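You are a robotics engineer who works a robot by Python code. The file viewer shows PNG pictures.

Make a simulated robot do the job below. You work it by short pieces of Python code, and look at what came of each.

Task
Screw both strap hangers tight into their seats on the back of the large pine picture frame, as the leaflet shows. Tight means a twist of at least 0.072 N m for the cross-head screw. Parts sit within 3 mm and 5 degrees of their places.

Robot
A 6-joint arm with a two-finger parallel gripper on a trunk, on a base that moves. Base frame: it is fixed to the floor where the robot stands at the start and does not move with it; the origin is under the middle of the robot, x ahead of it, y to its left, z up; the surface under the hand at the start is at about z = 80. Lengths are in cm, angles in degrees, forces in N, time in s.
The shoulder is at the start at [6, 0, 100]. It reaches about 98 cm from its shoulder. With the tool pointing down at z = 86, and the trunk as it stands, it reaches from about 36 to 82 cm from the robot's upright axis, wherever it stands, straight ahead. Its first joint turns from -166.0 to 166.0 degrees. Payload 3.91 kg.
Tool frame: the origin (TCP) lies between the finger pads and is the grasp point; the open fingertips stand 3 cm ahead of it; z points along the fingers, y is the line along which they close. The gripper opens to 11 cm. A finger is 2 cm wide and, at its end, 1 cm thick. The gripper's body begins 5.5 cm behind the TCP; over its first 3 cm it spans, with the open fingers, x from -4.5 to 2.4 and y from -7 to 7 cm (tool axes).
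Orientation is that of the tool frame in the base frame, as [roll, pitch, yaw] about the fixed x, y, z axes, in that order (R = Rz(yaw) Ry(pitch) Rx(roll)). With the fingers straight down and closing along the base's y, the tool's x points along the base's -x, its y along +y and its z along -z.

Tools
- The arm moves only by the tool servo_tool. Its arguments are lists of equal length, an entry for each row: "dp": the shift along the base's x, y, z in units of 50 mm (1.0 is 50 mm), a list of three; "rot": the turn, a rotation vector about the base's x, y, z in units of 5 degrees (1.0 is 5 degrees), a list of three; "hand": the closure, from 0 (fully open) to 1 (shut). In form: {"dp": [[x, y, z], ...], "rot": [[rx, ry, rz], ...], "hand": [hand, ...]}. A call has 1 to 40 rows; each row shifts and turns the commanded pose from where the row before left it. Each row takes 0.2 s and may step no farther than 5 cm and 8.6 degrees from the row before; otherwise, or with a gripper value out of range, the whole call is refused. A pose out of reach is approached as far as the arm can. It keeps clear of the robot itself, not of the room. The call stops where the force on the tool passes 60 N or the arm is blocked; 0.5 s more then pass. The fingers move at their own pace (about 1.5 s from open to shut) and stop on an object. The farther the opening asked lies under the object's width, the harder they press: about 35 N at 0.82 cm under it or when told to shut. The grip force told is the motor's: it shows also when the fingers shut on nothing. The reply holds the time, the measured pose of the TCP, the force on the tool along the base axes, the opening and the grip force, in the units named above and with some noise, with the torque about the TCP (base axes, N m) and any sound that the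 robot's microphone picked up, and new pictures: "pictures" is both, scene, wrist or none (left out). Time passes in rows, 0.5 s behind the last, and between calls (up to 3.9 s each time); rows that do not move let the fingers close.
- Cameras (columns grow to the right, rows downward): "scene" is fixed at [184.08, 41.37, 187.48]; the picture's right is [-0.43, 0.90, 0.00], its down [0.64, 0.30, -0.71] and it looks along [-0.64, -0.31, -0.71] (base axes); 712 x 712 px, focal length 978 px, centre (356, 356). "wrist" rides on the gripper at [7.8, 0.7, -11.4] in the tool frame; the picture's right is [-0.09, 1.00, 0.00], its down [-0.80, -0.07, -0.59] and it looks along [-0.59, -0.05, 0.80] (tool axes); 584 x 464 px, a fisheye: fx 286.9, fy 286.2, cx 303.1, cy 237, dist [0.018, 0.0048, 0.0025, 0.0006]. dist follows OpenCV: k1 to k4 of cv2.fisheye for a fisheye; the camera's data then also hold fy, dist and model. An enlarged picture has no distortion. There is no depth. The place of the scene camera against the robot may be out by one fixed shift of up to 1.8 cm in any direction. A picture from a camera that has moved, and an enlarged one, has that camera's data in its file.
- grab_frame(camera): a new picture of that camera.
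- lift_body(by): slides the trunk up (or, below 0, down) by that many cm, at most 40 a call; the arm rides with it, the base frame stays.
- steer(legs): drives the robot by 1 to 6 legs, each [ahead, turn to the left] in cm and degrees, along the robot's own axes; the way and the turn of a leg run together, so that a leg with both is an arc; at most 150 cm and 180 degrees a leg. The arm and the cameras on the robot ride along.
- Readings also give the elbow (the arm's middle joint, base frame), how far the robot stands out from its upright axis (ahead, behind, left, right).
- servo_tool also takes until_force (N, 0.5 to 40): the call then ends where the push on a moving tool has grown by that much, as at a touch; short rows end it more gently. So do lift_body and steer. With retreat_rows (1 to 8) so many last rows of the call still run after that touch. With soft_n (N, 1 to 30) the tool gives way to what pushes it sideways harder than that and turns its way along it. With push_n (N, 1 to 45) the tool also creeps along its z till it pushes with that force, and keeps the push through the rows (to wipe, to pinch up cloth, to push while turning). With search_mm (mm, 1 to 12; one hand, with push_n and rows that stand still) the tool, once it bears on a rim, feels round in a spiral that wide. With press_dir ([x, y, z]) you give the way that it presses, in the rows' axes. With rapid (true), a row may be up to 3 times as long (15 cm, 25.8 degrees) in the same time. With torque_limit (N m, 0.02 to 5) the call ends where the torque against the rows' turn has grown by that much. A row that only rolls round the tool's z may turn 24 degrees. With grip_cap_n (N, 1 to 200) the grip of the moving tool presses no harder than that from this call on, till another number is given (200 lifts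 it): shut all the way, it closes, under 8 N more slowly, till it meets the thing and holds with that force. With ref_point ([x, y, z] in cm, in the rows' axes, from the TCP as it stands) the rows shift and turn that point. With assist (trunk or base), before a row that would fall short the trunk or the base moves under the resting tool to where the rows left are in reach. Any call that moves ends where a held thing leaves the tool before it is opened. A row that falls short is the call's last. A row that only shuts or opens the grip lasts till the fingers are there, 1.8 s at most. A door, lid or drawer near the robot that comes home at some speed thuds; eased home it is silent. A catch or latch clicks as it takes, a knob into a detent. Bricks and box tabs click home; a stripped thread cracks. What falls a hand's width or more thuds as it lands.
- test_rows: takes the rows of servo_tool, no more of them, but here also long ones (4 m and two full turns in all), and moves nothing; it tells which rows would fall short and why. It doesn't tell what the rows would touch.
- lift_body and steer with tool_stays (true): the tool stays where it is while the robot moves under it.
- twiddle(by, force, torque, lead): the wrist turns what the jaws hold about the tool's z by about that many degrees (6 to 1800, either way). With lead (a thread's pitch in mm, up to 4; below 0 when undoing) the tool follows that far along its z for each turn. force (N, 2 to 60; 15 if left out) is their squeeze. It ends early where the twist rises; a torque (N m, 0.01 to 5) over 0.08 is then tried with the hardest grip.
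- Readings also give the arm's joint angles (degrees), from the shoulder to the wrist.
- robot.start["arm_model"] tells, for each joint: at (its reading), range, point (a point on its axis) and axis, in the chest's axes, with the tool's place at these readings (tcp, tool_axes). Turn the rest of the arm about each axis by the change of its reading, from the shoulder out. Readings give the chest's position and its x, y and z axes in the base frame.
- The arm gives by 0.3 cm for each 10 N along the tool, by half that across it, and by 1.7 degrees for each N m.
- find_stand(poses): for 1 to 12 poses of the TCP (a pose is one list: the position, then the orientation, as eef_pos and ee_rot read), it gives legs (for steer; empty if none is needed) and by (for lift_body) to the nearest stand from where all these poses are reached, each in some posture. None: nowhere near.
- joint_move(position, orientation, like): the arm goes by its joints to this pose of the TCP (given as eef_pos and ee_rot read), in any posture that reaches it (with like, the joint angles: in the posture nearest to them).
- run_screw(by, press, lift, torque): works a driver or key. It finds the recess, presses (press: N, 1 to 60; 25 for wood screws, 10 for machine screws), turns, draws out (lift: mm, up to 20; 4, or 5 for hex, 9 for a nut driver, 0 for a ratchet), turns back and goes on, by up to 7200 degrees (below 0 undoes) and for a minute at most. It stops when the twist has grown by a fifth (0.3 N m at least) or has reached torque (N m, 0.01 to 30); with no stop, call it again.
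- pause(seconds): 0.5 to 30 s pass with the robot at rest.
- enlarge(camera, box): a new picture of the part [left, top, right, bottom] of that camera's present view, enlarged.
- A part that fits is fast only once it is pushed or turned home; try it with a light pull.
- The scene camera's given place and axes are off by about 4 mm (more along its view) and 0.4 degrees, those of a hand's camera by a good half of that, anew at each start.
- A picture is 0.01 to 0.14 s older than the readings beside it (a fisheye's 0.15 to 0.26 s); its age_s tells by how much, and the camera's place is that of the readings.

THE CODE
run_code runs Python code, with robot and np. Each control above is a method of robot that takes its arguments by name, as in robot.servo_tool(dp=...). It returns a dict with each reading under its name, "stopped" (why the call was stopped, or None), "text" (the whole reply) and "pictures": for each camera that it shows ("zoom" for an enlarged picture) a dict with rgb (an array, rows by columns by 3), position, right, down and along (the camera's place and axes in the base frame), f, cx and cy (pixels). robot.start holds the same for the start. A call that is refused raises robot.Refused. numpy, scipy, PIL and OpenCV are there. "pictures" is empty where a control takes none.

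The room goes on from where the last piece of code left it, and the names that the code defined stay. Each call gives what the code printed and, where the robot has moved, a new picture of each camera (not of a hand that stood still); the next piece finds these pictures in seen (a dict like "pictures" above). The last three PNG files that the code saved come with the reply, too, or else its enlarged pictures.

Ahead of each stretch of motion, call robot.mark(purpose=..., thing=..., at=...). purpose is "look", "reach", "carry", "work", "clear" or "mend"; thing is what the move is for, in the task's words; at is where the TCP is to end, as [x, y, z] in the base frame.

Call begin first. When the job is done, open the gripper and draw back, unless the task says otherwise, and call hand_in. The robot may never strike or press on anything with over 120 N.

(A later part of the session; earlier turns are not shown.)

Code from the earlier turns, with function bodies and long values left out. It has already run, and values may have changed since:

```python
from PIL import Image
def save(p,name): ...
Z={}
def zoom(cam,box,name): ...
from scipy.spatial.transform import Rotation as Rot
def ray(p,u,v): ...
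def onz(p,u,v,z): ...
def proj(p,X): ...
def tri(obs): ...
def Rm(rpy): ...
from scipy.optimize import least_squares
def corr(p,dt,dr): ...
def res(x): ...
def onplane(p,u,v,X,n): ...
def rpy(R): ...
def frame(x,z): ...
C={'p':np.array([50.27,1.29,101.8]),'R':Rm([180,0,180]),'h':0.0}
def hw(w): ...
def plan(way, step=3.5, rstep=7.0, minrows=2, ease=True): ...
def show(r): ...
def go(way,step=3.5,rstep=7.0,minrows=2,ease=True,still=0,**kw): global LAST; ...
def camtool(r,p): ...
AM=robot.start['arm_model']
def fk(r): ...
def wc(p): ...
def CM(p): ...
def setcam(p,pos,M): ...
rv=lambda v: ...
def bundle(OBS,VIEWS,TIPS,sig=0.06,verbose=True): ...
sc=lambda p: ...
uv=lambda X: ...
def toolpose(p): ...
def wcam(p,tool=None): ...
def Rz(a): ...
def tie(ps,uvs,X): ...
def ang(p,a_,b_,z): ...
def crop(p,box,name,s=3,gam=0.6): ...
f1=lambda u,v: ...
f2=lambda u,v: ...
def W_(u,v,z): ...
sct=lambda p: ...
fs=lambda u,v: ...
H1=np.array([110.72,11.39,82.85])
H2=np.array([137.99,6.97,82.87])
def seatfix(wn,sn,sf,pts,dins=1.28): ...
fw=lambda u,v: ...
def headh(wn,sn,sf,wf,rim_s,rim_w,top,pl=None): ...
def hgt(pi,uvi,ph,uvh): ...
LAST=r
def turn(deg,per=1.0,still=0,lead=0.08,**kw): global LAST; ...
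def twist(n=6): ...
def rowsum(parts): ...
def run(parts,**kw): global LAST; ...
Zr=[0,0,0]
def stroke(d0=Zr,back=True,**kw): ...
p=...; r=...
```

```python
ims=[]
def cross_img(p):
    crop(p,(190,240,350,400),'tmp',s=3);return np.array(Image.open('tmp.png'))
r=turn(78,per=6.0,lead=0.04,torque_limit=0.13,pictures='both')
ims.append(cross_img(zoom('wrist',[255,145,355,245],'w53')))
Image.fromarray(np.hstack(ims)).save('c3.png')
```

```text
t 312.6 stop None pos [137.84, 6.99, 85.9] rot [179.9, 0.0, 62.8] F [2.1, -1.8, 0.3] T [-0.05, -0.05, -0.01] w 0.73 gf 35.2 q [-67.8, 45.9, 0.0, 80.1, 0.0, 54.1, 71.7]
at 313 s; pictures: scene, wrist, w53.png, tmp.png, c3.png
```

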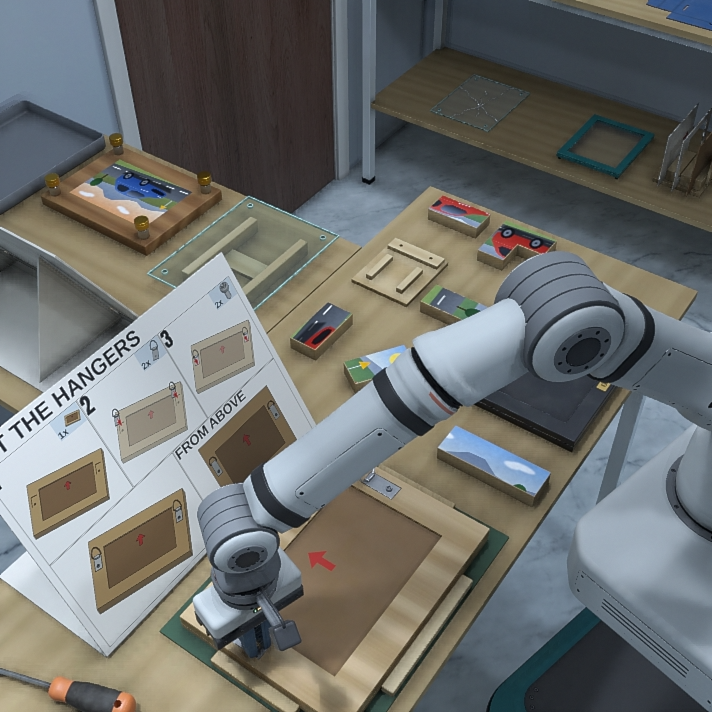

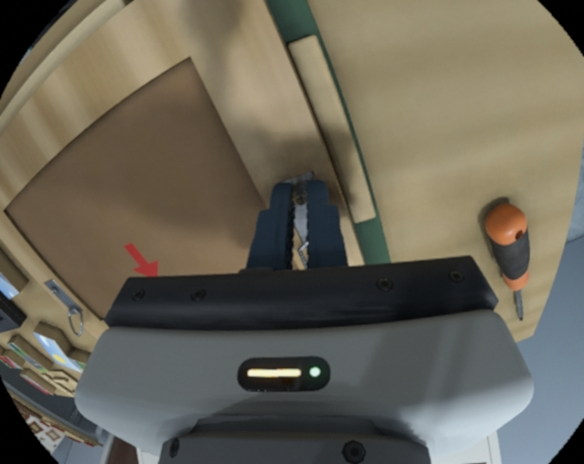

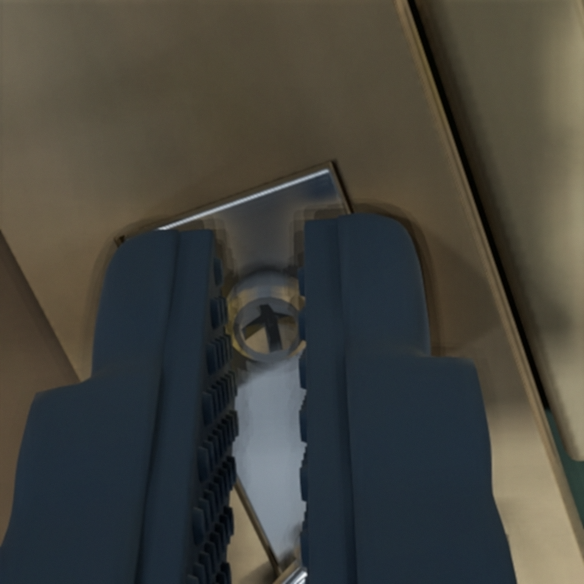

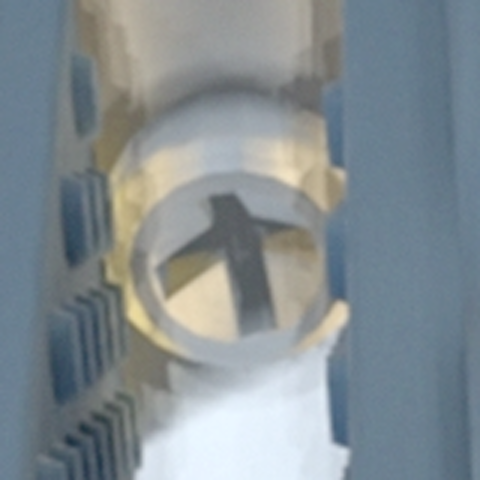

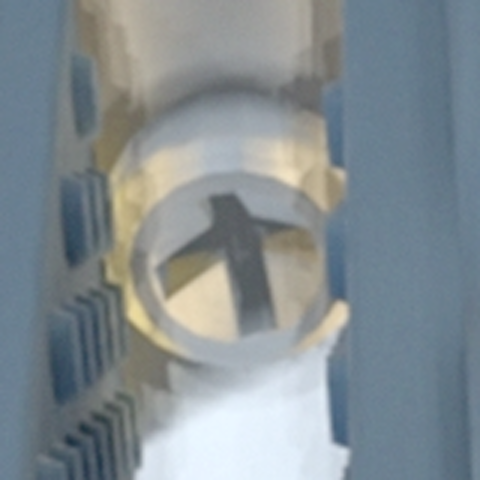

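```python
zoom('wrist',[440,185,584,335],'wd1');VD1=LAST
r=turn(40,per=4.0,lead=0.0,torque_limit=0.13,pictures='both')
ims.append(cross_img(zoom('wrist',[255,145,355,245],'w54')))
Image.fromarray(np.hstack(ims)).save('c3.png')
```

```text
t 314.9 stop None pos [137.94, 6.99, 86.07] rot [179.9, -0.2, 22.8] F [-0.3, 0.1, -0.6] T [0.01, -0.03, 0.07] w 0.74 gf 34.9 q [-67.8, 45.9, 0.0, 80.1, 0.2, 53.9, 111.5]
at 315 s; pictures: scene, wrist, w54.png, tmp.png, c3.png
```

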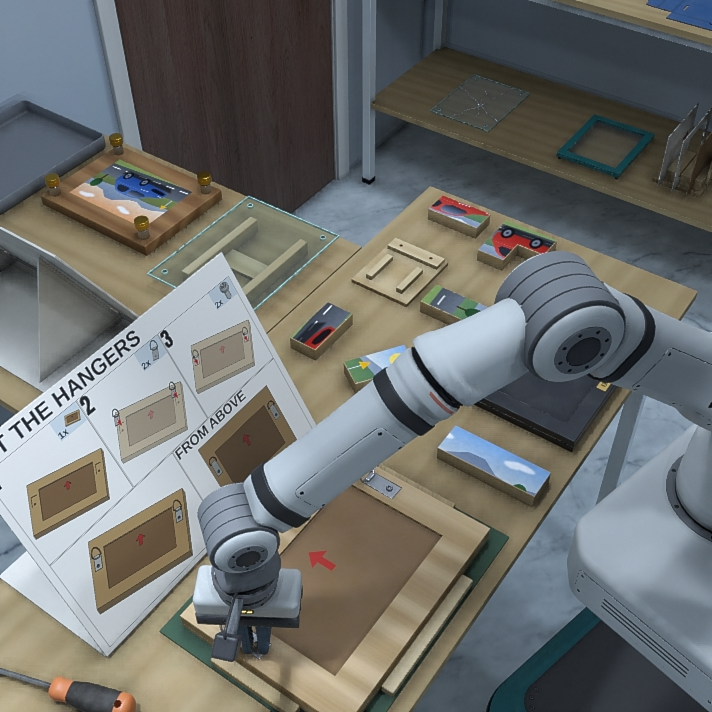

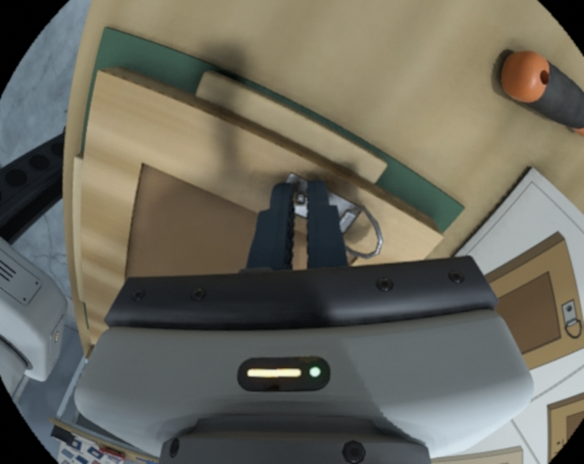

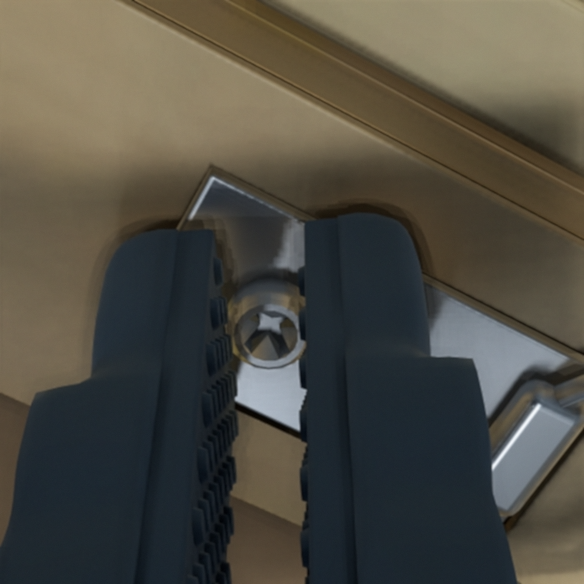

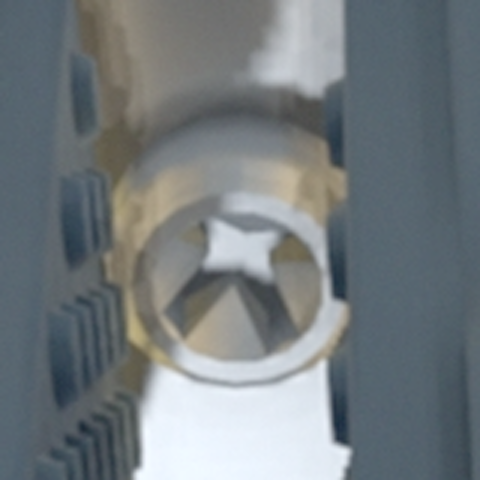

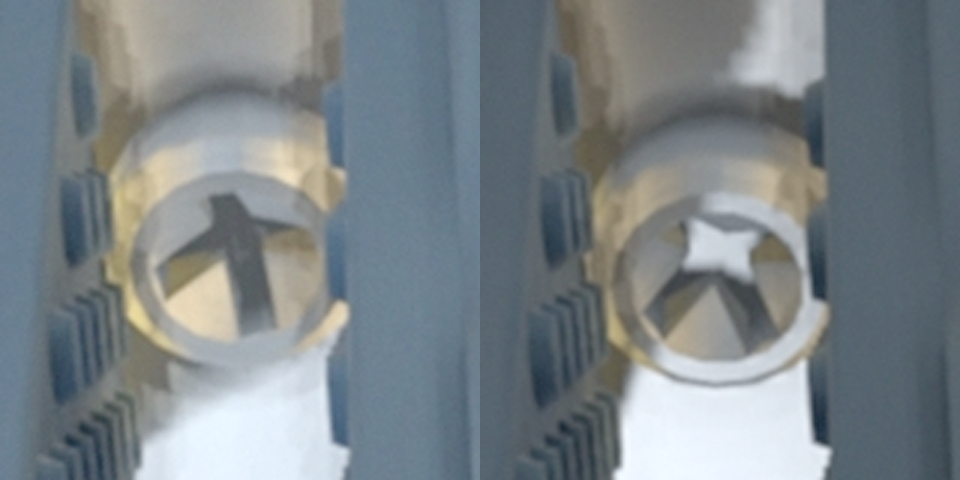

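```python
zoom('wrist',[470,25,584,145],'wd2');save(Z['wd1'],'wd1.png');zoom('scene',[0,600,150,712],'sd');
```

```text
at 315 s; pictures: wd2.png, wd1.png, sd.png
```

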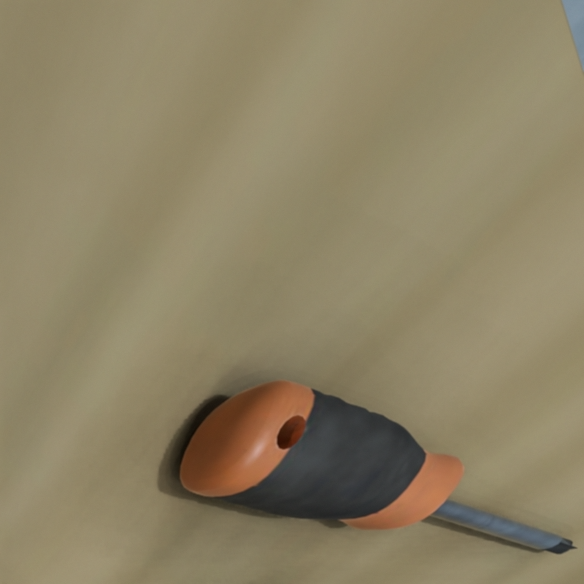

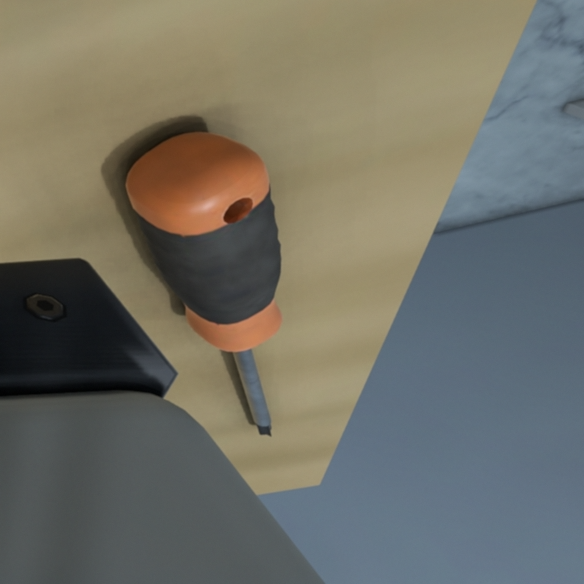

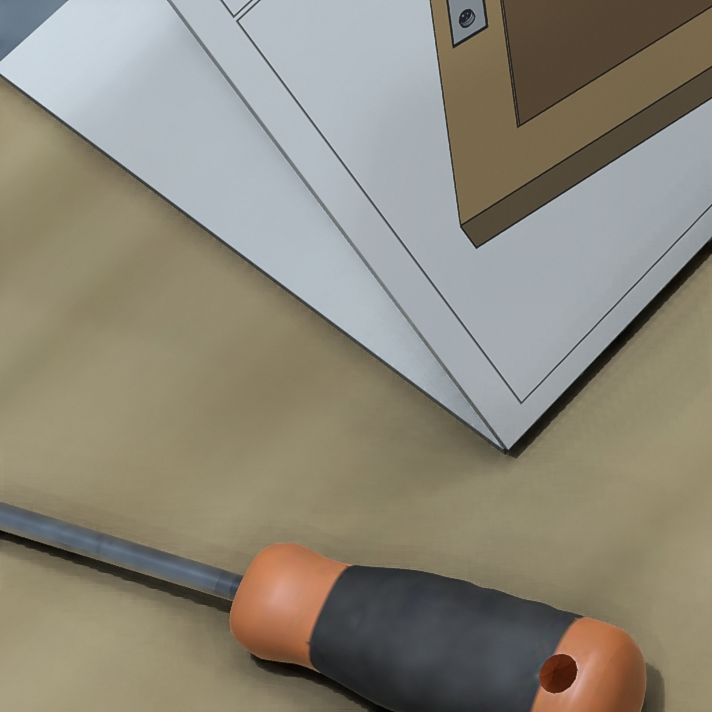

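```python
sd,wd1,wd2,w5=sct(Z['sd']),wcam(Z['wd1']),wcam(Z['wd2']),wcam(Z['w5drv'])
print('hole',tri([(sd,559,674),(wd1,238,210),(wd2,291,433),(w5,341,317)]))
print('tip',tri([(wd1,267,435),(wd2,576,547),(w5,227,513)]))
def plane(p,a,b):
    o,d1=ray(p,*a);_,d2=ray(p,*b);n=np.cross(d1,d2);n/=np.linalg.norm(n);return o,n
PL=[plane(sd,(0,516),(237,586)),plane(wd1,(243,352),(264,428)),plane(wd2,(442,509),(560,545)),plane(w5,(255,431),(229,505))]
N=np.array([n for o,n in PL]);dv=np.linalg.svd(N)[2][-1];dv*=-np.sign(dv[1])
X0=np.linalg.lstsq(np.vstack([N,dv]),np.r_[[o@n for o,n in PL],dv@[151.5,-11,81.5]],rcond=None)[0]
print('axis',X0,dv,[round((X0-o)@n,2) for o,n in PL])
def along(p,u,v):
    o,d=ray(p,u,v);s=np.linalg.lstsq(np.column_stack([dv,-d]),o-X0,rcond=None)[0];return round(s[0],2),round(np.linalg.norm(X0+dv*s[0]-o-d*s[1]),2)
for q in[(231,615),(290,544),(345,565),(420,569),(500,594),(580,616),(615,622),(645,680),(270,661),(310,668),(395,711),(0,502),(0,531)]:print(q,along(sd,*q))
print('tip',along(wd1,267,435),along(wd2,576,547),along(w5,227,513))
for q in [(126,188),(268,175),(281,255),(200,132)]:print('wd1',q,along(wd1,*q))
print('table end',uv(onz(wd1,537,0,80.1)),uv(onz(wd1,321,485,80.1)))
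```

```text
hole (array([150.384,  -3.388,  83.371]), [0.327, 0.27, 0.278, 0.256])
tip (array([151.386, -20.17 ,  81.979]), [0.259, 0.206, 0.057])
axis [151.023 -11.017  81.079] [ 0.121 -0.991 -0.058] [np.float64(-0.2), np.float64(-0.16), np.float64(-0.24), np.float64(0.26)]
(231, 615) (np.float64(1.47), np.float64(0.88))
(290, 544) (np.float64(0.7), np.float64(1.02))
(345, 565) (np.float64(-0.86), np.float64(0.94))
(420, 569) (np.float64(-2.75), np.float64(1.35))
(500, 594) (np.float64(-4.93), np.float64(1.35))
(580, 616) (np.float64(-7.06), np.float64(1.41))
(615, 622) (np.float64(-7.95), np.float64(1.51))
(645, 680) (np.float64(-9.16), np.float64(0.5))
(270, 661) (np.float64(0.06), np.float64(1.58))
(310, 668) (np.float64(-0.98), np.float64(1.46))
(395, 711) (np.float64(-3.45), np.float64(1.79))
(0, 502) (np.float64(8.41), np.float64(0.04))
(0, 531) (np.float64(8.11), np.float64(0.66))
tip (np.float64(12.92), np.float64(0.49)) (np.float64(12.57), np.float64(0.25)) (np.float64(10.87), np.float64(0.59))
wd1 (126, 188) (np.float64(-7.91), np.float64(1.7))
wd1 (268, 175) (np.float64(-7.0), np.float64(1.71))
wd1 (281, 255) (np.float64(-2.64), np.float64(1.56))
wd1 (200, 132) (np.float64(-9.41), np.float64(0.51))
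table end [115.613 -25.093] [114.623 -52.785]
at 315 s; pictures: none, as the robot has not moved
```

```python
def fkq(q,r):
    T=np.eye(4);pts=[]
    for i in range(7):
        a=np.array(AM['axis'][i]);pt=np.array(AM['point'][i]);pts.append(T[:3,:3]@pt+T[:3,3]);Q=Rot.from_rotvec(a*np.radians(q[i]-AM['at'][i])).as_matrix()
        M=np.eye(4);M[:3,:3]=Q;M[:3,3]=pt-Q@pt;T=T@M
    A=np.array(r['chest axes']).T;c=np.array(r['chest position'])
    return c+A@(T[:3,:3]@AM['tcp']+T[:3,3]),A@T[:3,:3]@np.array(AM['tool_axes']).T,[c+A@p for p in pts]
CH=LAST
def ik(p,R,q0):
    idx=[0,1,3,4,5,6]
    def f(x):
        q=np.zeros(7);q[idx]=x;pp,RR,_=fkq(q,CH);return np.r_[pp-p,20*Rot.from_matrix(RR@R.T).as_rotvec()]
    s=least_squares(f,np.array(q0,float)[idx]);q=np.zeros(7);q[idx]=s.x;return np.round(q,0),round(float(np.sqrt(2*s.cost)),2)
print(fkq(LAST['joint angles'],CH)[0],rpy(fkq(LAST['joint angles'],CH)[1]))
TH=np.radians(32);az=np.radians(-80.5);dh=np.array([np.cos(az),np.sin(az),0]);zz=np.array([0,0,1.])
RD=frame(dh*np.sin(TH)+zz*np.cos(TH),dh*np.cos(TH)-zz*np.sin(TH))
gp=np.array([150.5,-6.7,81.7]);gD=gp-RD[:,2]*1.9;print(gD)
for q0 in([-67,50,0,70,70,40,-150],[-67,50,0,70,-110,-40,30],[-67,50,0,70,-70,40,150],[-67,50,0,70,110,-40,-30]):print(ik(gD,RD,q0),ik(gD-RD[:,2]*6,RD,q0))
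def Rdrv(a):
    h=np.array([np.cos(np.radians(a)),np.sin(np.radians(a)),0]) # side on which the wrist and camera stand
    z=-h*np.sin(TH)-zz*np.cos(TH);x=h*np.cos(TH)-zz*np.sin(TH);return frame(x,z)
for name,H in(('2',H2),('1',H1)):
    for a in range(-180,180,30):
        R=Rdrv(a);p=H+[0,0,16.3]-R[:,2]*1.9;print(name,a,ik(p,R,[-60,30,0,70,0,60,(130-a+180)%360-180]))
```

```text
[137.956   7.08   85.928] [179.966  -0.178  22.84 ]
[150.234  -5.111  82.707]
(array([ -77.,   62.,    0.,   69.,   89.,  -36., -242.]), 0.0) (array([ -80.,   55.,    0.,   80.,   87.,  -38., -237.]), 0.0)
(array([-77.,  62.,   0.,  69., -91.,  36., -62.]), 0.0) (array([-80.,  55.,   0.,  80., -93.,  38., -57.]), 0.0)
(array([-77.,  62.,   0.,  69., -91.,  36., 298.]), 0.0) (array([-80.,  55.,   0.,  80., -93.,  38., 303.]), 0.0)
(array([-77.,  62.,   0.,  69.,  89., -36., 118.]), 0.0) (array([-80.,  55.,   0.,  80.,  87., -38., 123.]), 0.0)
2 -180 (array([-59.,  28.,   0.,  92.,  37.,  46., -77.]), 0.0)
2 -150 (array([ -57.,   36.,    0.,   79.,   35.,   67., -101.]), 0.0)
2 -120 (array([ -58.,   46.,    0.,   61.,   29.,   88., -120.]), 0.0)
2 -90 (array([ -61.,   56.,    0.,   41.,   20.,  108., -140.]), 0.0)
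2 -60 (array([ -66.,   70.,    0.,   13.,    8.,  128., -165.]), 0.0)
2 -30 (array([-70.,  69.,   0.,  16.,  -9., 127., 164.]), 0.0)
2 0 (array([-75.,  56.,   0.,  41., -20., 107., 139.]), 0.0)
2 30 (array([-78.,  45.,   0.,  62., -29.,  88., 119.]), 0.0)
2 60 (array([-79.,  36.,   0.,  79., -35.,  67., 100.]), 0.0)
2 90 (array([-76.,  28.,   0.,  93., -37.,  45.,  76.]), 0.0)
2 120 (array([-71.,  23.,   0., 100., -20.,  27.,  33.]), 0.0)
2 150 (array([-64.,  23.,   0., 100.,  22.,  28., -36.]), 0.0)
1 -180 (array([ -31.,   10.,    0.,  120.,   41.,   54., -108.]), 0.0)
1 -150 (array([ -32.,   17.,    0.,  109.,   32.,   70., -127.]), 0.0)
1 -120 (array([ -36.,   24.,    0.,   99.,   21.,   82., -145.]), 0.0)
1 -90 (array([ -41.,   28.,    0.,   93.,    9.,   90., -164.]), 0.0)
1 -60 (array([ -48.,   28.,    0.,   92.,   -3.,   92., -185.]), 0.0)
1 -30 (array([-54.,  26.,   0.,  96., -15.,  87., 155.]), 0.0)
1 0 (array([-59.,  21.,   0., 104., -26.,  77., 136.]), 0.0)
1 30 (array([-62.,  14.,   0., 114., -36.,  62., 118.]), 0.0)
1 60 (array([-60.,   6.,   0., 125., -44.,  45.,  98.]), 0.0)
1 90 (array([-54.,   0.,   0., 132., -39.,  25.,  63.]), 0.0)
1 120 (array([-44.,  -2.,   0., 133.,  18.,  17., -25.]), 0.0)
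1 150 (array([-35.,   3.,   0., 129.,  45.,  35., -83.]), 0.0)
at 315 s; pictures: none, as the robot has not moved
```

```python
robot.mark(purpose='clear',thing='second cross-head screw',at=(C['p']+[0,0,4]).tolist())
r=go([(C['p'],C['R'],hw(2.0))],minrows=1,still=1)
C['R']=Rot.from_matrix([Rm([179.9,-0.1,22.8]),Rm(r['ee_rot'])]).mean().as_matrix()
preD=gD-RD[:,2]*2.5+[0,0,3.2]
qa,_=ik(C['p']+[0,0,5],C['R'],r['joint angles']);qb,_=ik(preD+[-0.5,1,2],RD,[-77,62,0,69,-91,36,-62]);print(qa,qb)
way=[(C['p']+[0,0,3],C['R'],C['h'])]
for f in np.linspace(0,1,9)[1:]:
    p,R,_=fkq(qa+f*(qb-qa),CH);pl=(C['p']+[0,0,5])*(1-f)+(preD+[-0.5,1,2])*f+[0,0,2.5*np.sin(np.pi*f)]
    way.append((pl,R if f<1 else RD,hw(2+2.8*min(1,2*f))));print(uv(pl),pl[2],rpy(R))
way.append((preD,RD,hw(4.8)))
rows=plan(way,step=3,rstep=8.4);print(len(rows['dp']),robot.test_rows(**rows)['text'] if len(rows['dp'])<=40 else '')
```

```text
t 315.6 stop None pos [137.94, 6.98, 86.04] rot [-180.0, -0.3, 22.6] F [-0.7, 0.0, -1.0] T [-0.03, 0.0, -0.01] w 2.04 gf 0.0 q [-67.8, 45.9, 0.0, 80.1, 0.2, 53.9, 111.6]
  err [0.161 0.067 0.161] [ 0.115 -0.277  0.1  ]
[-68.  42.   0.  78.   0.  59. 111.] [-78.  53.   0.  77. -88.  37. -64.]
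[ 93.733 -19.006] 91.62940028735208 [178.122   9.426  52.553]
[ 95.345 -19.873] 92.23459481028955 [-174.477   17.715   83.344]
[ 96.957 -20.741] 92.57066283948521 [-160.799   19.269  116.333]
[ 98.569 -21.608] 92.55510015909081 [-146.944   11.39   147.838]
[100.181 -22.476] 92.15893514125285 [-138.321   -4.341  175.09 ]
[101.793 -23.343] 91.41113941382483 [-137.086  -24.436 -159.777]
[103.405 -24.211] 90.394217192655 [-146.992  -44.961 -129.912]
[105.017 -25.078] 89.2316447626261 [-179.253  -58.031  -81.379]
35 every row is in reach
at 316 s; pictures: scene, wrist
```

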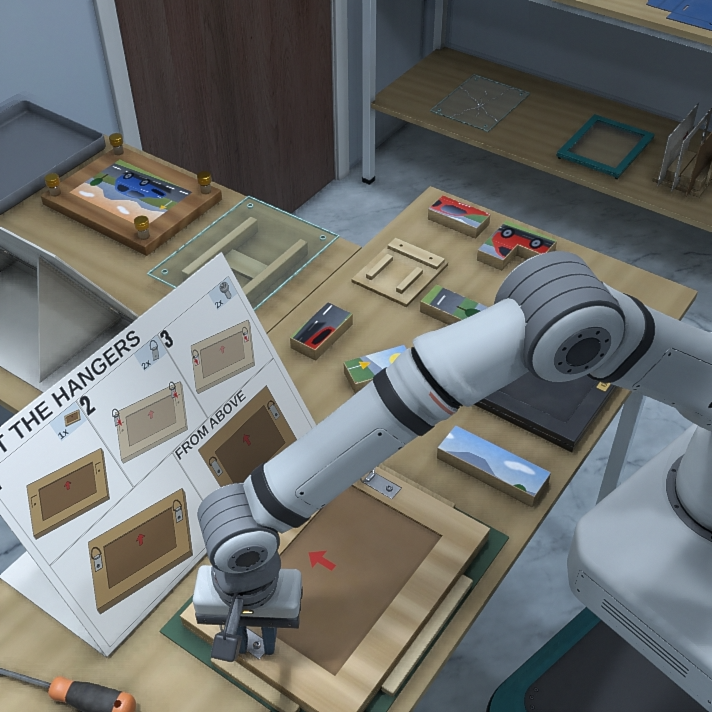

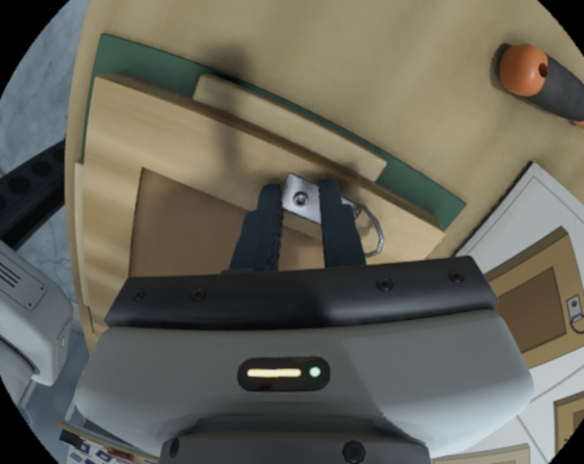

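```python
zoom('wrist',[275,170,325,220],'x2w');zoom('scene',[228,618,288,678],'x2s')
robot.mark(purpose='reach',thing='screwdriver',at=gD.tolist())
r=go(way,step=3,rstep=8.4,still=2,pictures='both')
zoom('wrist',[200,20,400,260],'wd3');
```

```text
t 323.1 stop None pos [149.92, -3.05, 87.31] rot [179.8, -57.8, -80.1] F [-0.4, 0.0, -0.9] T [-0.02, 0.05, -0.01] w 4.74 gf 0.0 q [-77.9, 55.9, 0.0, 74.5, -88.3, 36.7, -64.3]
  err [ 0.036 -0.03   0.078] [0.179 0.138 0.231]
at 323 s; pictures: scene, wrist, x2w.png, x2s.png, wd3.png
```

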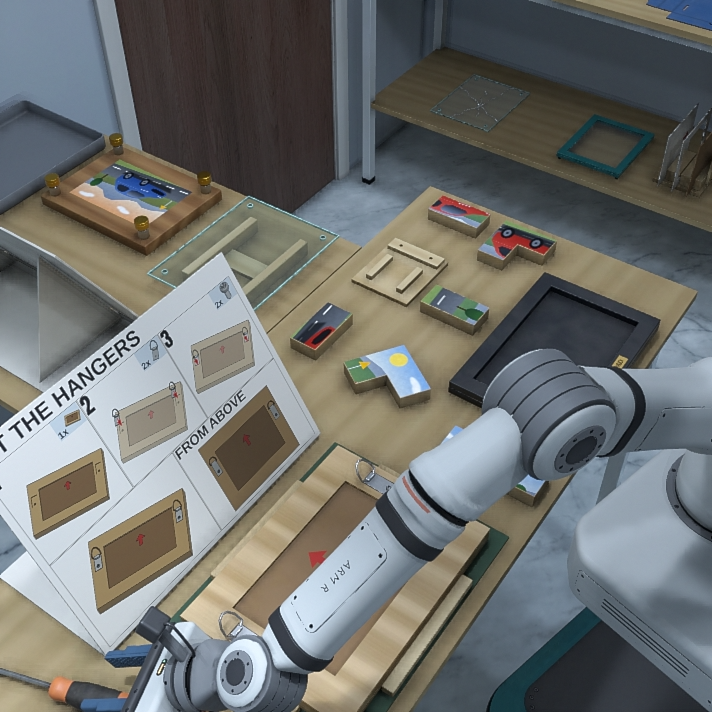

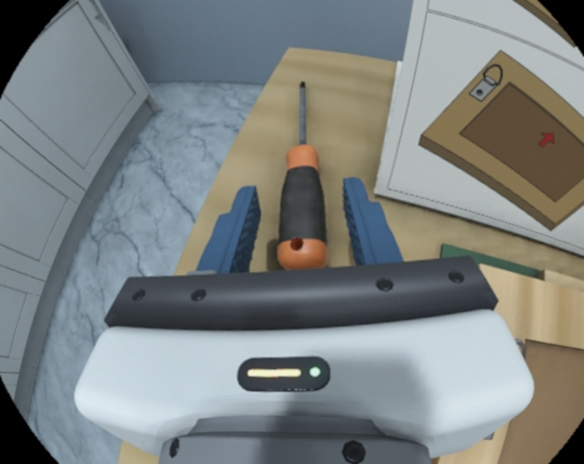

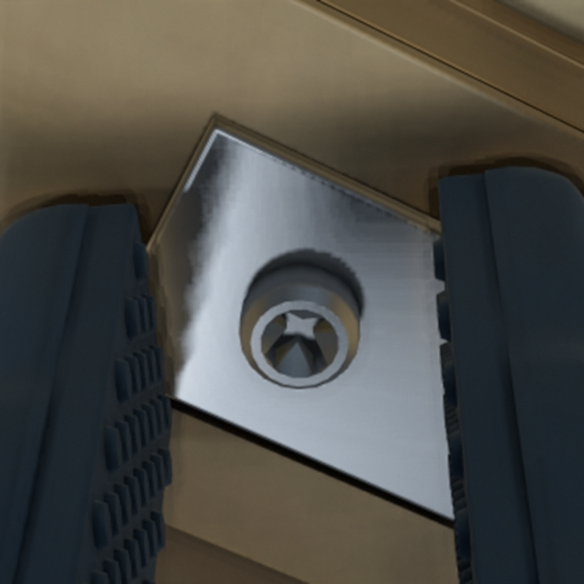

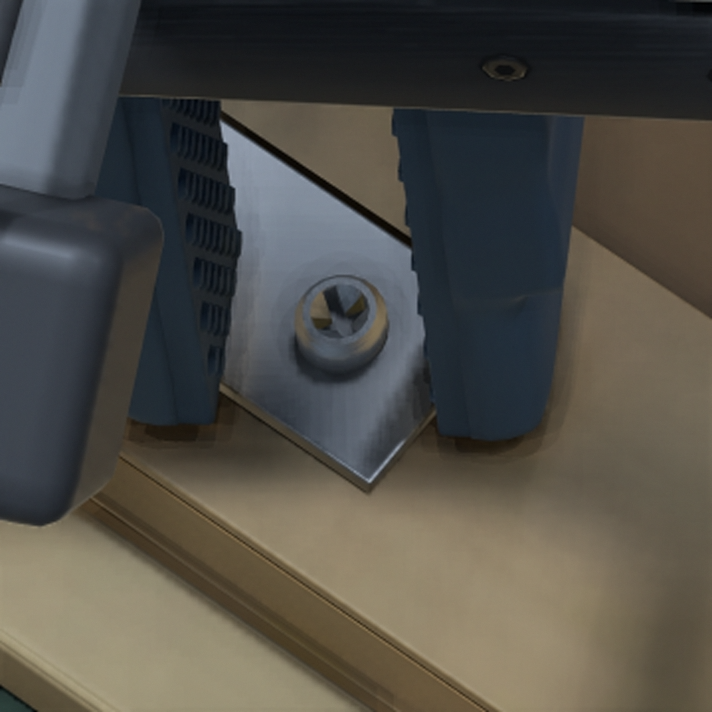

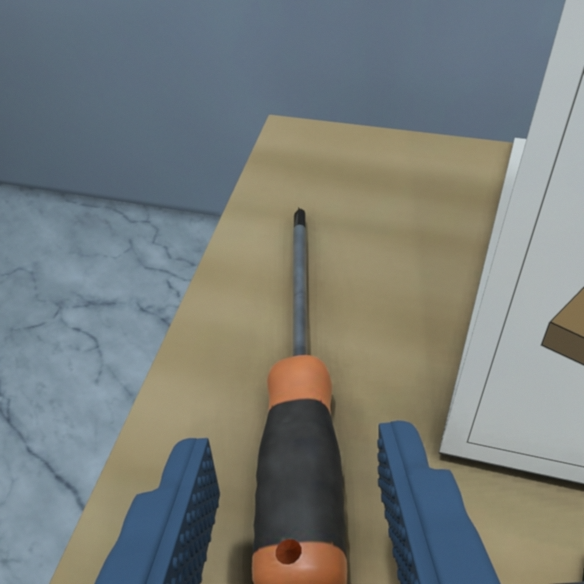

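```python
zoom('wrist',[275,65,330,120],'wd4');zoom('wrist',[250,135,355,275],'wd5');zoom('scene',[30,625,150,712],'sd2')
tp,Rt=toolpose(Z['wd3']);print(tp,rpy(Rt))
wd3=wcam(Z['wd3'])
print('hole',tri([(sd,559,674),(wd3,288,552)]),tri([(sd,559,674),(wd3,288,552),(wd1,238,210)]))
PL=[plane(sd,(0,516),(237,586)),plane(wd3,(300.5,226),(300.5,354))]
N=np.array([n for o,n in PL]);dv=np.cross(*N);dv/=np.linalg.norm(dv);dv*=-np.sign(dv[1])
X0=np.linalg.solve(np.vstack([N,dv]),np.r_[[o@n for o,n in PL],dv@[151.5,-11,81.5]]);print(X0,dv,np.degrees(np.arctan2(dv[1],dv[0])))
for q in[(300,207),(268,385),(331,385),(258,480),(341,480),(252,560),(347,560)]:print(q,along(wd3,*q))
```

```text
[149.832  -2.951  87.197] [179.645 -57.823 -79.955]
hole (array([150.523,  -3.508,  82.792]), [0.031, 0.031]) (array([150.441,  -3.488,  83.169]), [0.237, 0.084, 0.314])
[151.16  -10.987  80.875] [ 0.127 -0.988 -0.089] -82.69667650437977
(300, 207) (np.float64(12.61), np.float64(0.03))
(268, 385) (np.float64(0.59), np.float64(1.36))
(331, 385) (np.float64(0.6), np.float64(1.27))
(258, 480) (np.float64(-4.11), np.float64(1.61))
(341, 480) (np.float64(-4.1), np.float64(1.54))
(252, 560) (np.float64(-7.42), np.float64(1.71))
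(347, 560) (np.float64(-7.42), np.float64(1.64))
at 323 s; pictures: wd4.png, wd5.png, sd2.png
```

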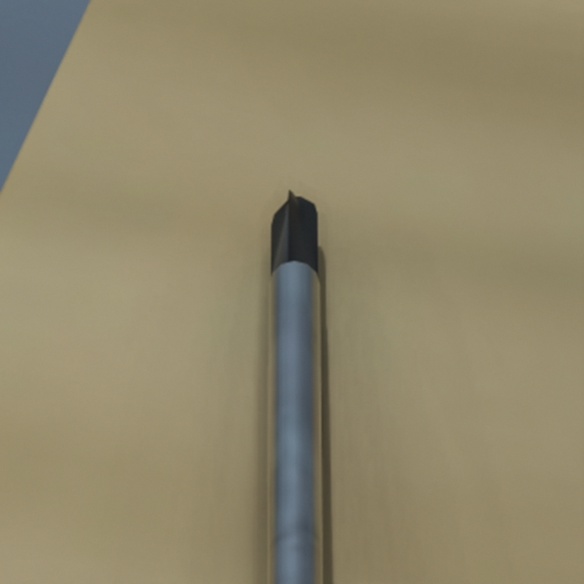

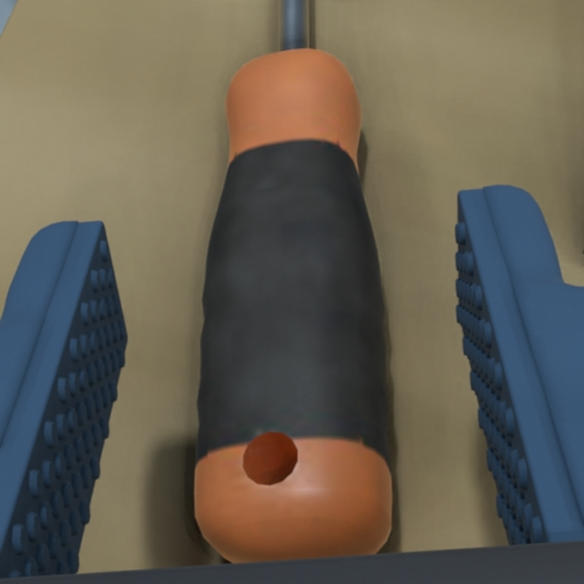

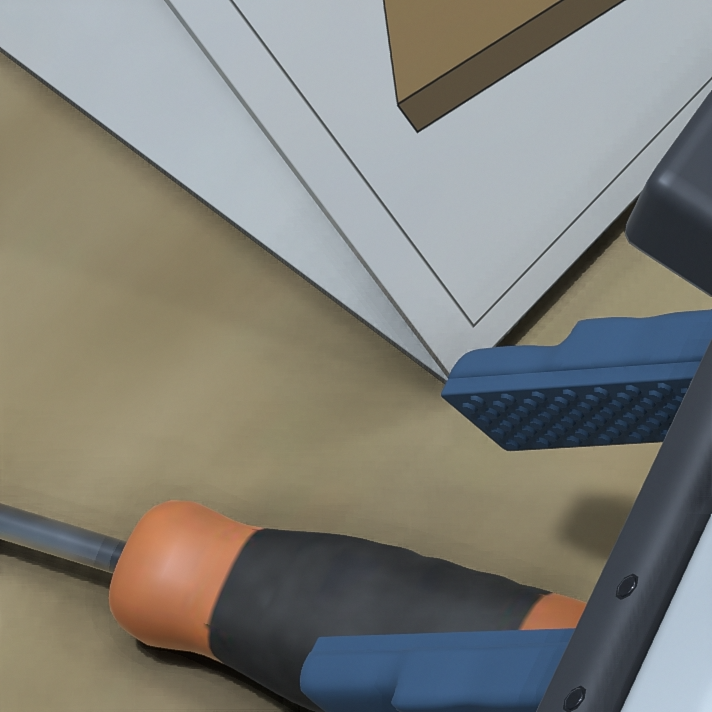

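```python
wd5,wd4=wcam(Z['wd5']),wcam(Z['wd4'])
def mid(p,a,b,z): return (onz(p,*a,z)+onz(p,*b,z))/2,np.linalg.norm(onz(p,*a,z)-onz(p,*b,z))
A=[mid(wd5,(195,500),(392,497),81.62),mid(wd5,(202,330),(384,325),81.55),mid(wd5,(226,100),(360,98),81.35),mid(wd5,(279,20),(311,20),81.3),mid(wd4,(271,275),(319,274),81.0)]
for a_ in A:print(a_)
print('tip',onz(wd4,295,197,80.95),tri([(wd4,295,197),(wd1,267,435)]),tri([(wd4,295,197),(w5,227,513)]))
d=A[-1][0]-A[0][0];az=np.arctan2(d[1],d[0]);print(np.degrees(az))
dh=np.array([np.cos(az),np.sin(az),0]);RD=frame(dh*np.sin(TH)+zz*np.cos(TH),dh*np.cos(TH)-zz*np.sin(TH))
gp=A[1][0]-dh*0.6+[0,0,0.02];gD=gp-RD[:,2]*2.0;print(gp,gD,'low corner',(gD+RD@[-1,0,3])[2])
off=C['p']-(tp+np.array(LAST['eef_pos']))/2;Roff=C['R']@Rt.T
robot.mark(purpose='reach',thing='screwdriver',at=gD.tolist())
r=go([(gD+off+[0,0,1.6]-dh*0.4,Roff@RD,hw(4.8)),(gD+off,Roff@RD,hw(4.8))],step=1.0,still=1,until_force=4,pictures='both')
zoom('wrist',[200,20,400,260],'wd6');zoom('scene',[30,625,150,712],'sd3');
```

```text
(array([150.213,  -3.292,  81.62 ]), np.float64(3.3075112322258486))
(array([150.616,  -6.489,  81.55 ]), np.float64(3.2542650569767892))
(array([151.246, -11.54 ,  81.35 ]), np.float64(2.638716337150281))
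(array([151.443, -13.509,  81.3  ]), np.float64(0.6524656262005258))
(array([152.344, -20.439,  81.   ]), np.float64(0.5765670263734459))
tip [152.513 -21.796  80.95 ] (array([152.213, -22.519,  80.613]), [0.444, 0.444]) (array([152.46 , -21.457,  81.156]), [0.046, 0.046])
-82.91692400600941
[150.542  -5.893  81.57 ] [150.333  -4.21   82.63 ] low corner 80.19203263961036
t 325.6 stop None pos [150.35, -4.31, 82.7] rot [-179.8, -58.1, -83.0] F [-0.2, -0.1, -0.6] T [0.03, 0.0, -0.01] w 4.74 gf 0.1 q [-77.7, 62.5, 0.0, 68.9, -88.7, 38.6, -61.9]
  err [ 0.009 -0.08   0.092] [0.056 0.099 0.331]
at 326 s; pictures: scene, wrist, wd6.png, sd3.png
```

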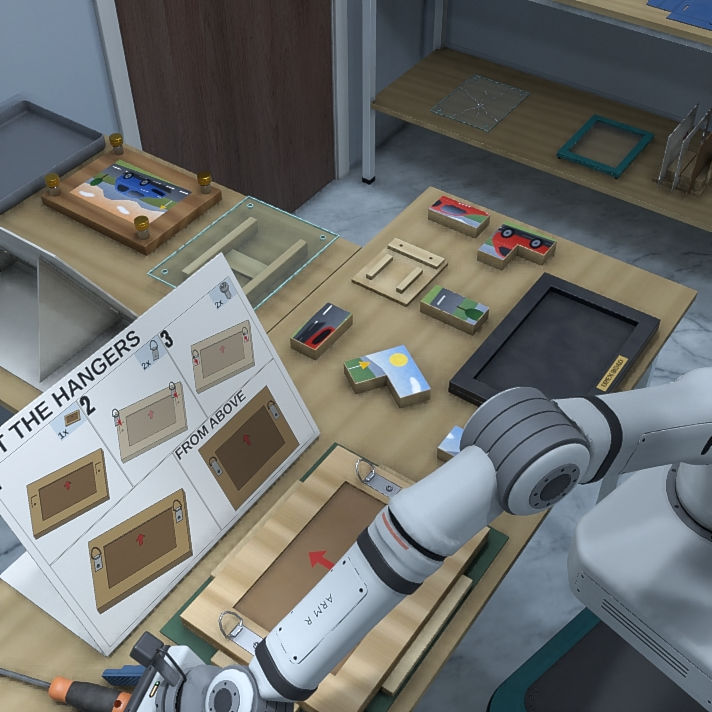

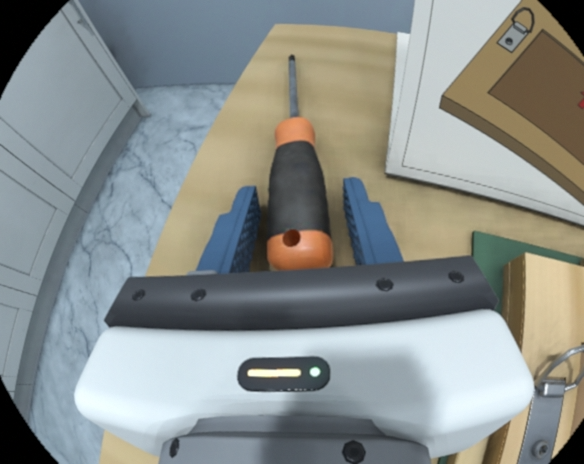

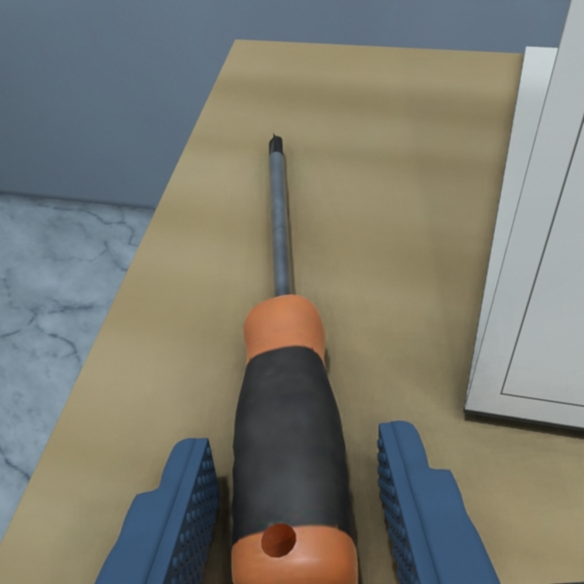

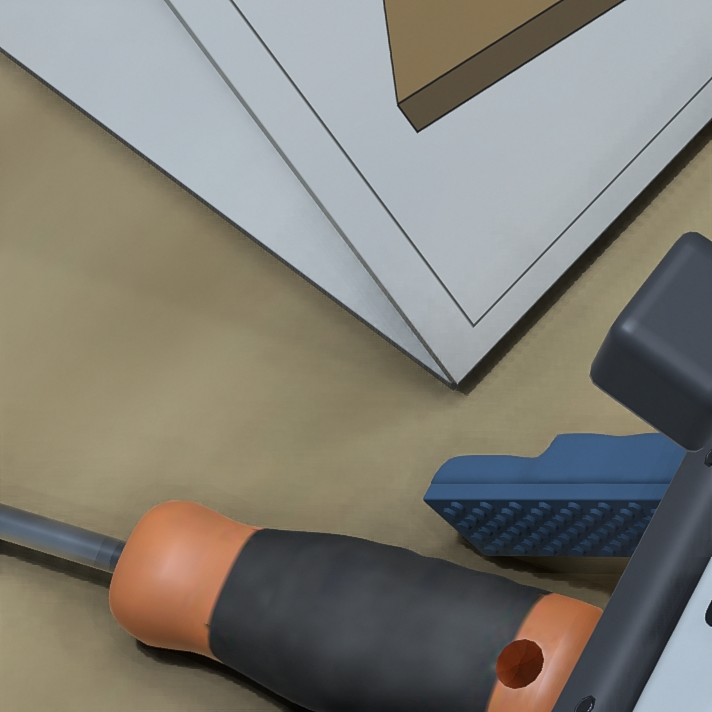

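```python
tp,Rt=toolpose(Z['wd6']);w6=wcam(Z['wd6'])
m,wid=mid(w6,(233,470),(347,470),81.57);q=Rt.T@(m-tp);print(m,wid,q)
zoom('wrist',[265,35,320,90],'wd7');print('tip',Rt.T@(onz(w6,275.5,137,81.0)-tp),tri([(wd3,300,209),(w6,275.5,137)]))
GRASP=dict(p=C['p']+C['R']@np.array([0,q[1]+0.01,0]),R=C['R'].copy())
r=go([(GRASP['p'],C['R'],hw(3.6)),(GRASP['p'],C['R'],1.0)],minrows=2,still=4,grip_cap_n=200,pictures='both');print(r.get('mean force'));GRASP['read']=r
zoom('wrist',[265,35,320,90],'wd8')
assert 2.6<r['grip_width']<3.6
robot.mark(purpose='carry',thing='screwdriver',at=(H2+[0,0,17]).tolist())
r=go([(C['p']+[0,0,3],C['R'],1.0)],step=1.2,still=1,pictures='both')
zoom('wrist',[265,35,320,90],'wd9');
```

```text
[150.782  -6.257  81.57 ] 3.2837662716604665 [ 0.032 -0.19   2.367]
tip [ 7.73  -0.166 15.829] (array([152.632, -21.936,  80.815]), [0.113, 0.113])
t 327.4 stop None pos [150.47, -4.25, 82.57] rot [-180.0, -58.1, -82.9] F [-0.2, -0.7, 0.0] T [0.01, 0.03, 0.01] w 3.25 gf 34.8 q [-77.9, 62.7, 0.0, 68.5, -88.1, 38.7, -62.5]
  err [-0.05  -0.042 -0.039] [0.043 0.204 0.261]
[-0.08, 0.11, 0.17]
t 328.8 stop None pos [150.59, -4.02, 85.65] rot [-180.0, -58.0, -82.8] F [-0.2, 0.5, -1.2] T [0.07, 0.03, 0.02] w 3.25 gf 34.3 q [-77.9, 59.8, 0.0, 69.2, -85.3, 38.8, -66.0]
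  err [0.07  0.188 0.041] [0.143 0.216 0.361]
at 329 s; pictures: scene, wrist, wd7.png, wd8.png, wd9.png
```

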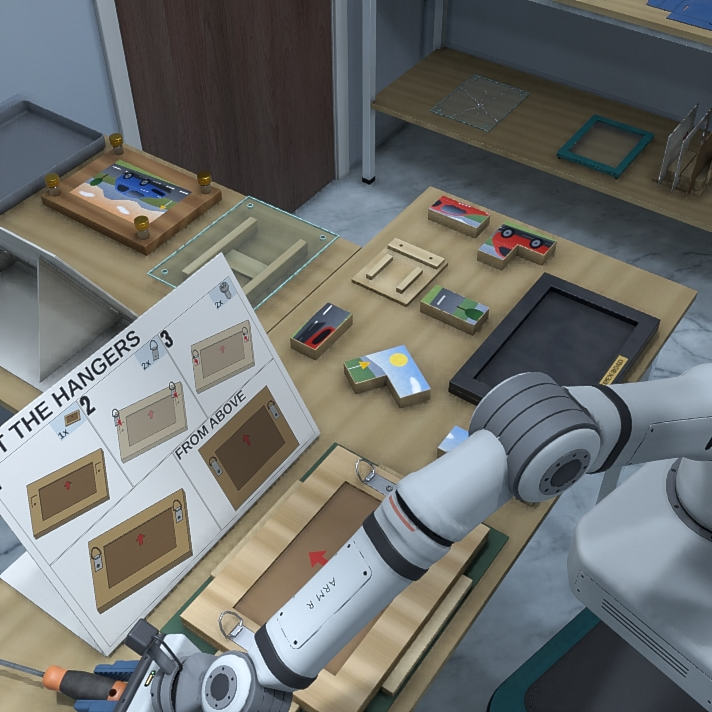

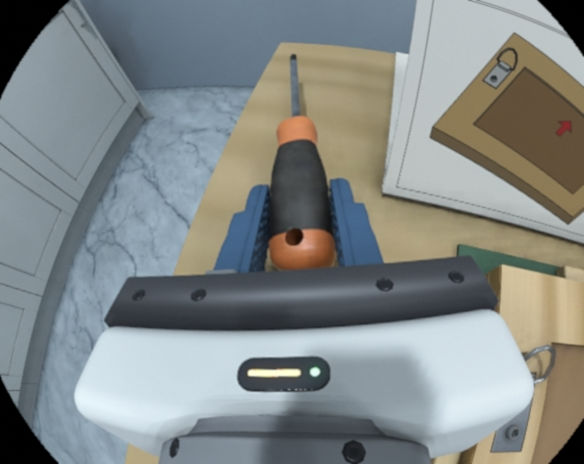

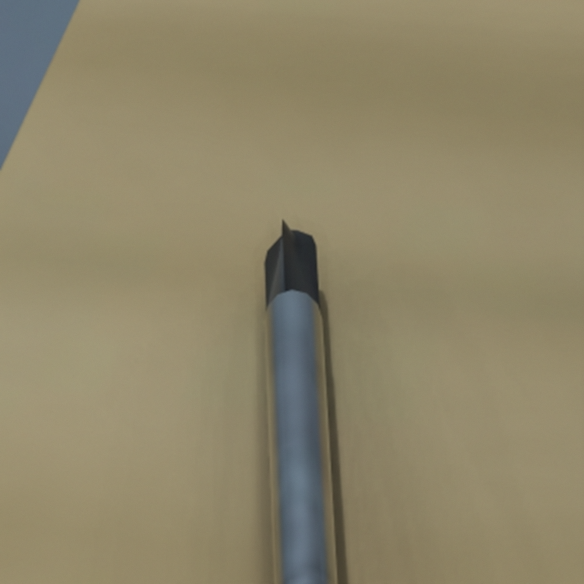

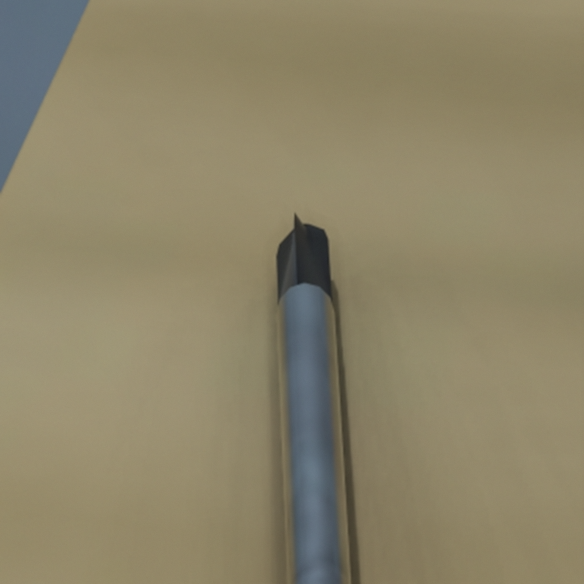

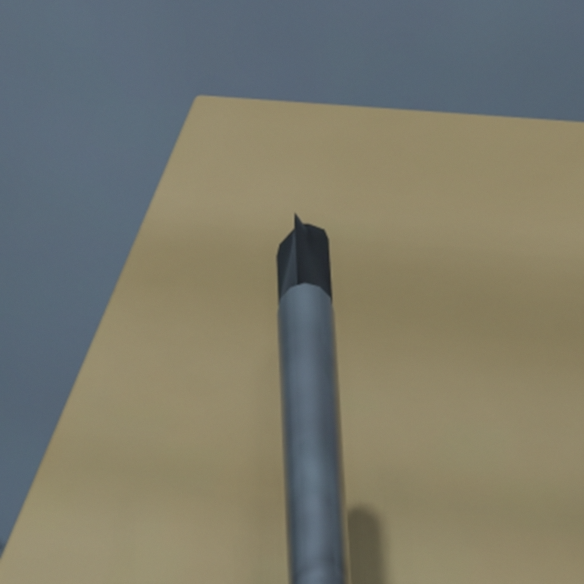

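```python
def azim(p,a,b,z): d=onz(p,*b,z)-onz(p,*a,z);return np.degrees(np.arctan2(d[1],d[0]))
crop(Z['x2w'],(230,270,370,410),'c1',s=5);crop(Z['s38b'],(415,400,520,505),'c2',s=6)
p=wcam(Z['w37']);g=lambda u,v:(190+u/4,240+v/4)
print('screw1 slot az',azim(p,g(282,405),g(326,222),83.3),azim(p,g(205,287),g(405,338),83.3))
p=wcam(Z['x2w']);print('screw2',azim(p,(300,343),(274,362),83.3),azim(p,(300,343),(325,364),83.3))
TIP=np.array([7.7,0.03,15.85]);AXD=TIP-[0,0,2.35];AXD/=np.linalg.norm(AXD);print(np.degrees(np.arctan2(AXD[0],AXD[2])))
```

```text
screw1 slot az -71.55058386388907 -165.38426249009382
screw2 146.9399265470187 -116.35023997865198
29.699154427550013
at 329 s; pictures: c1.png, c2.png
```

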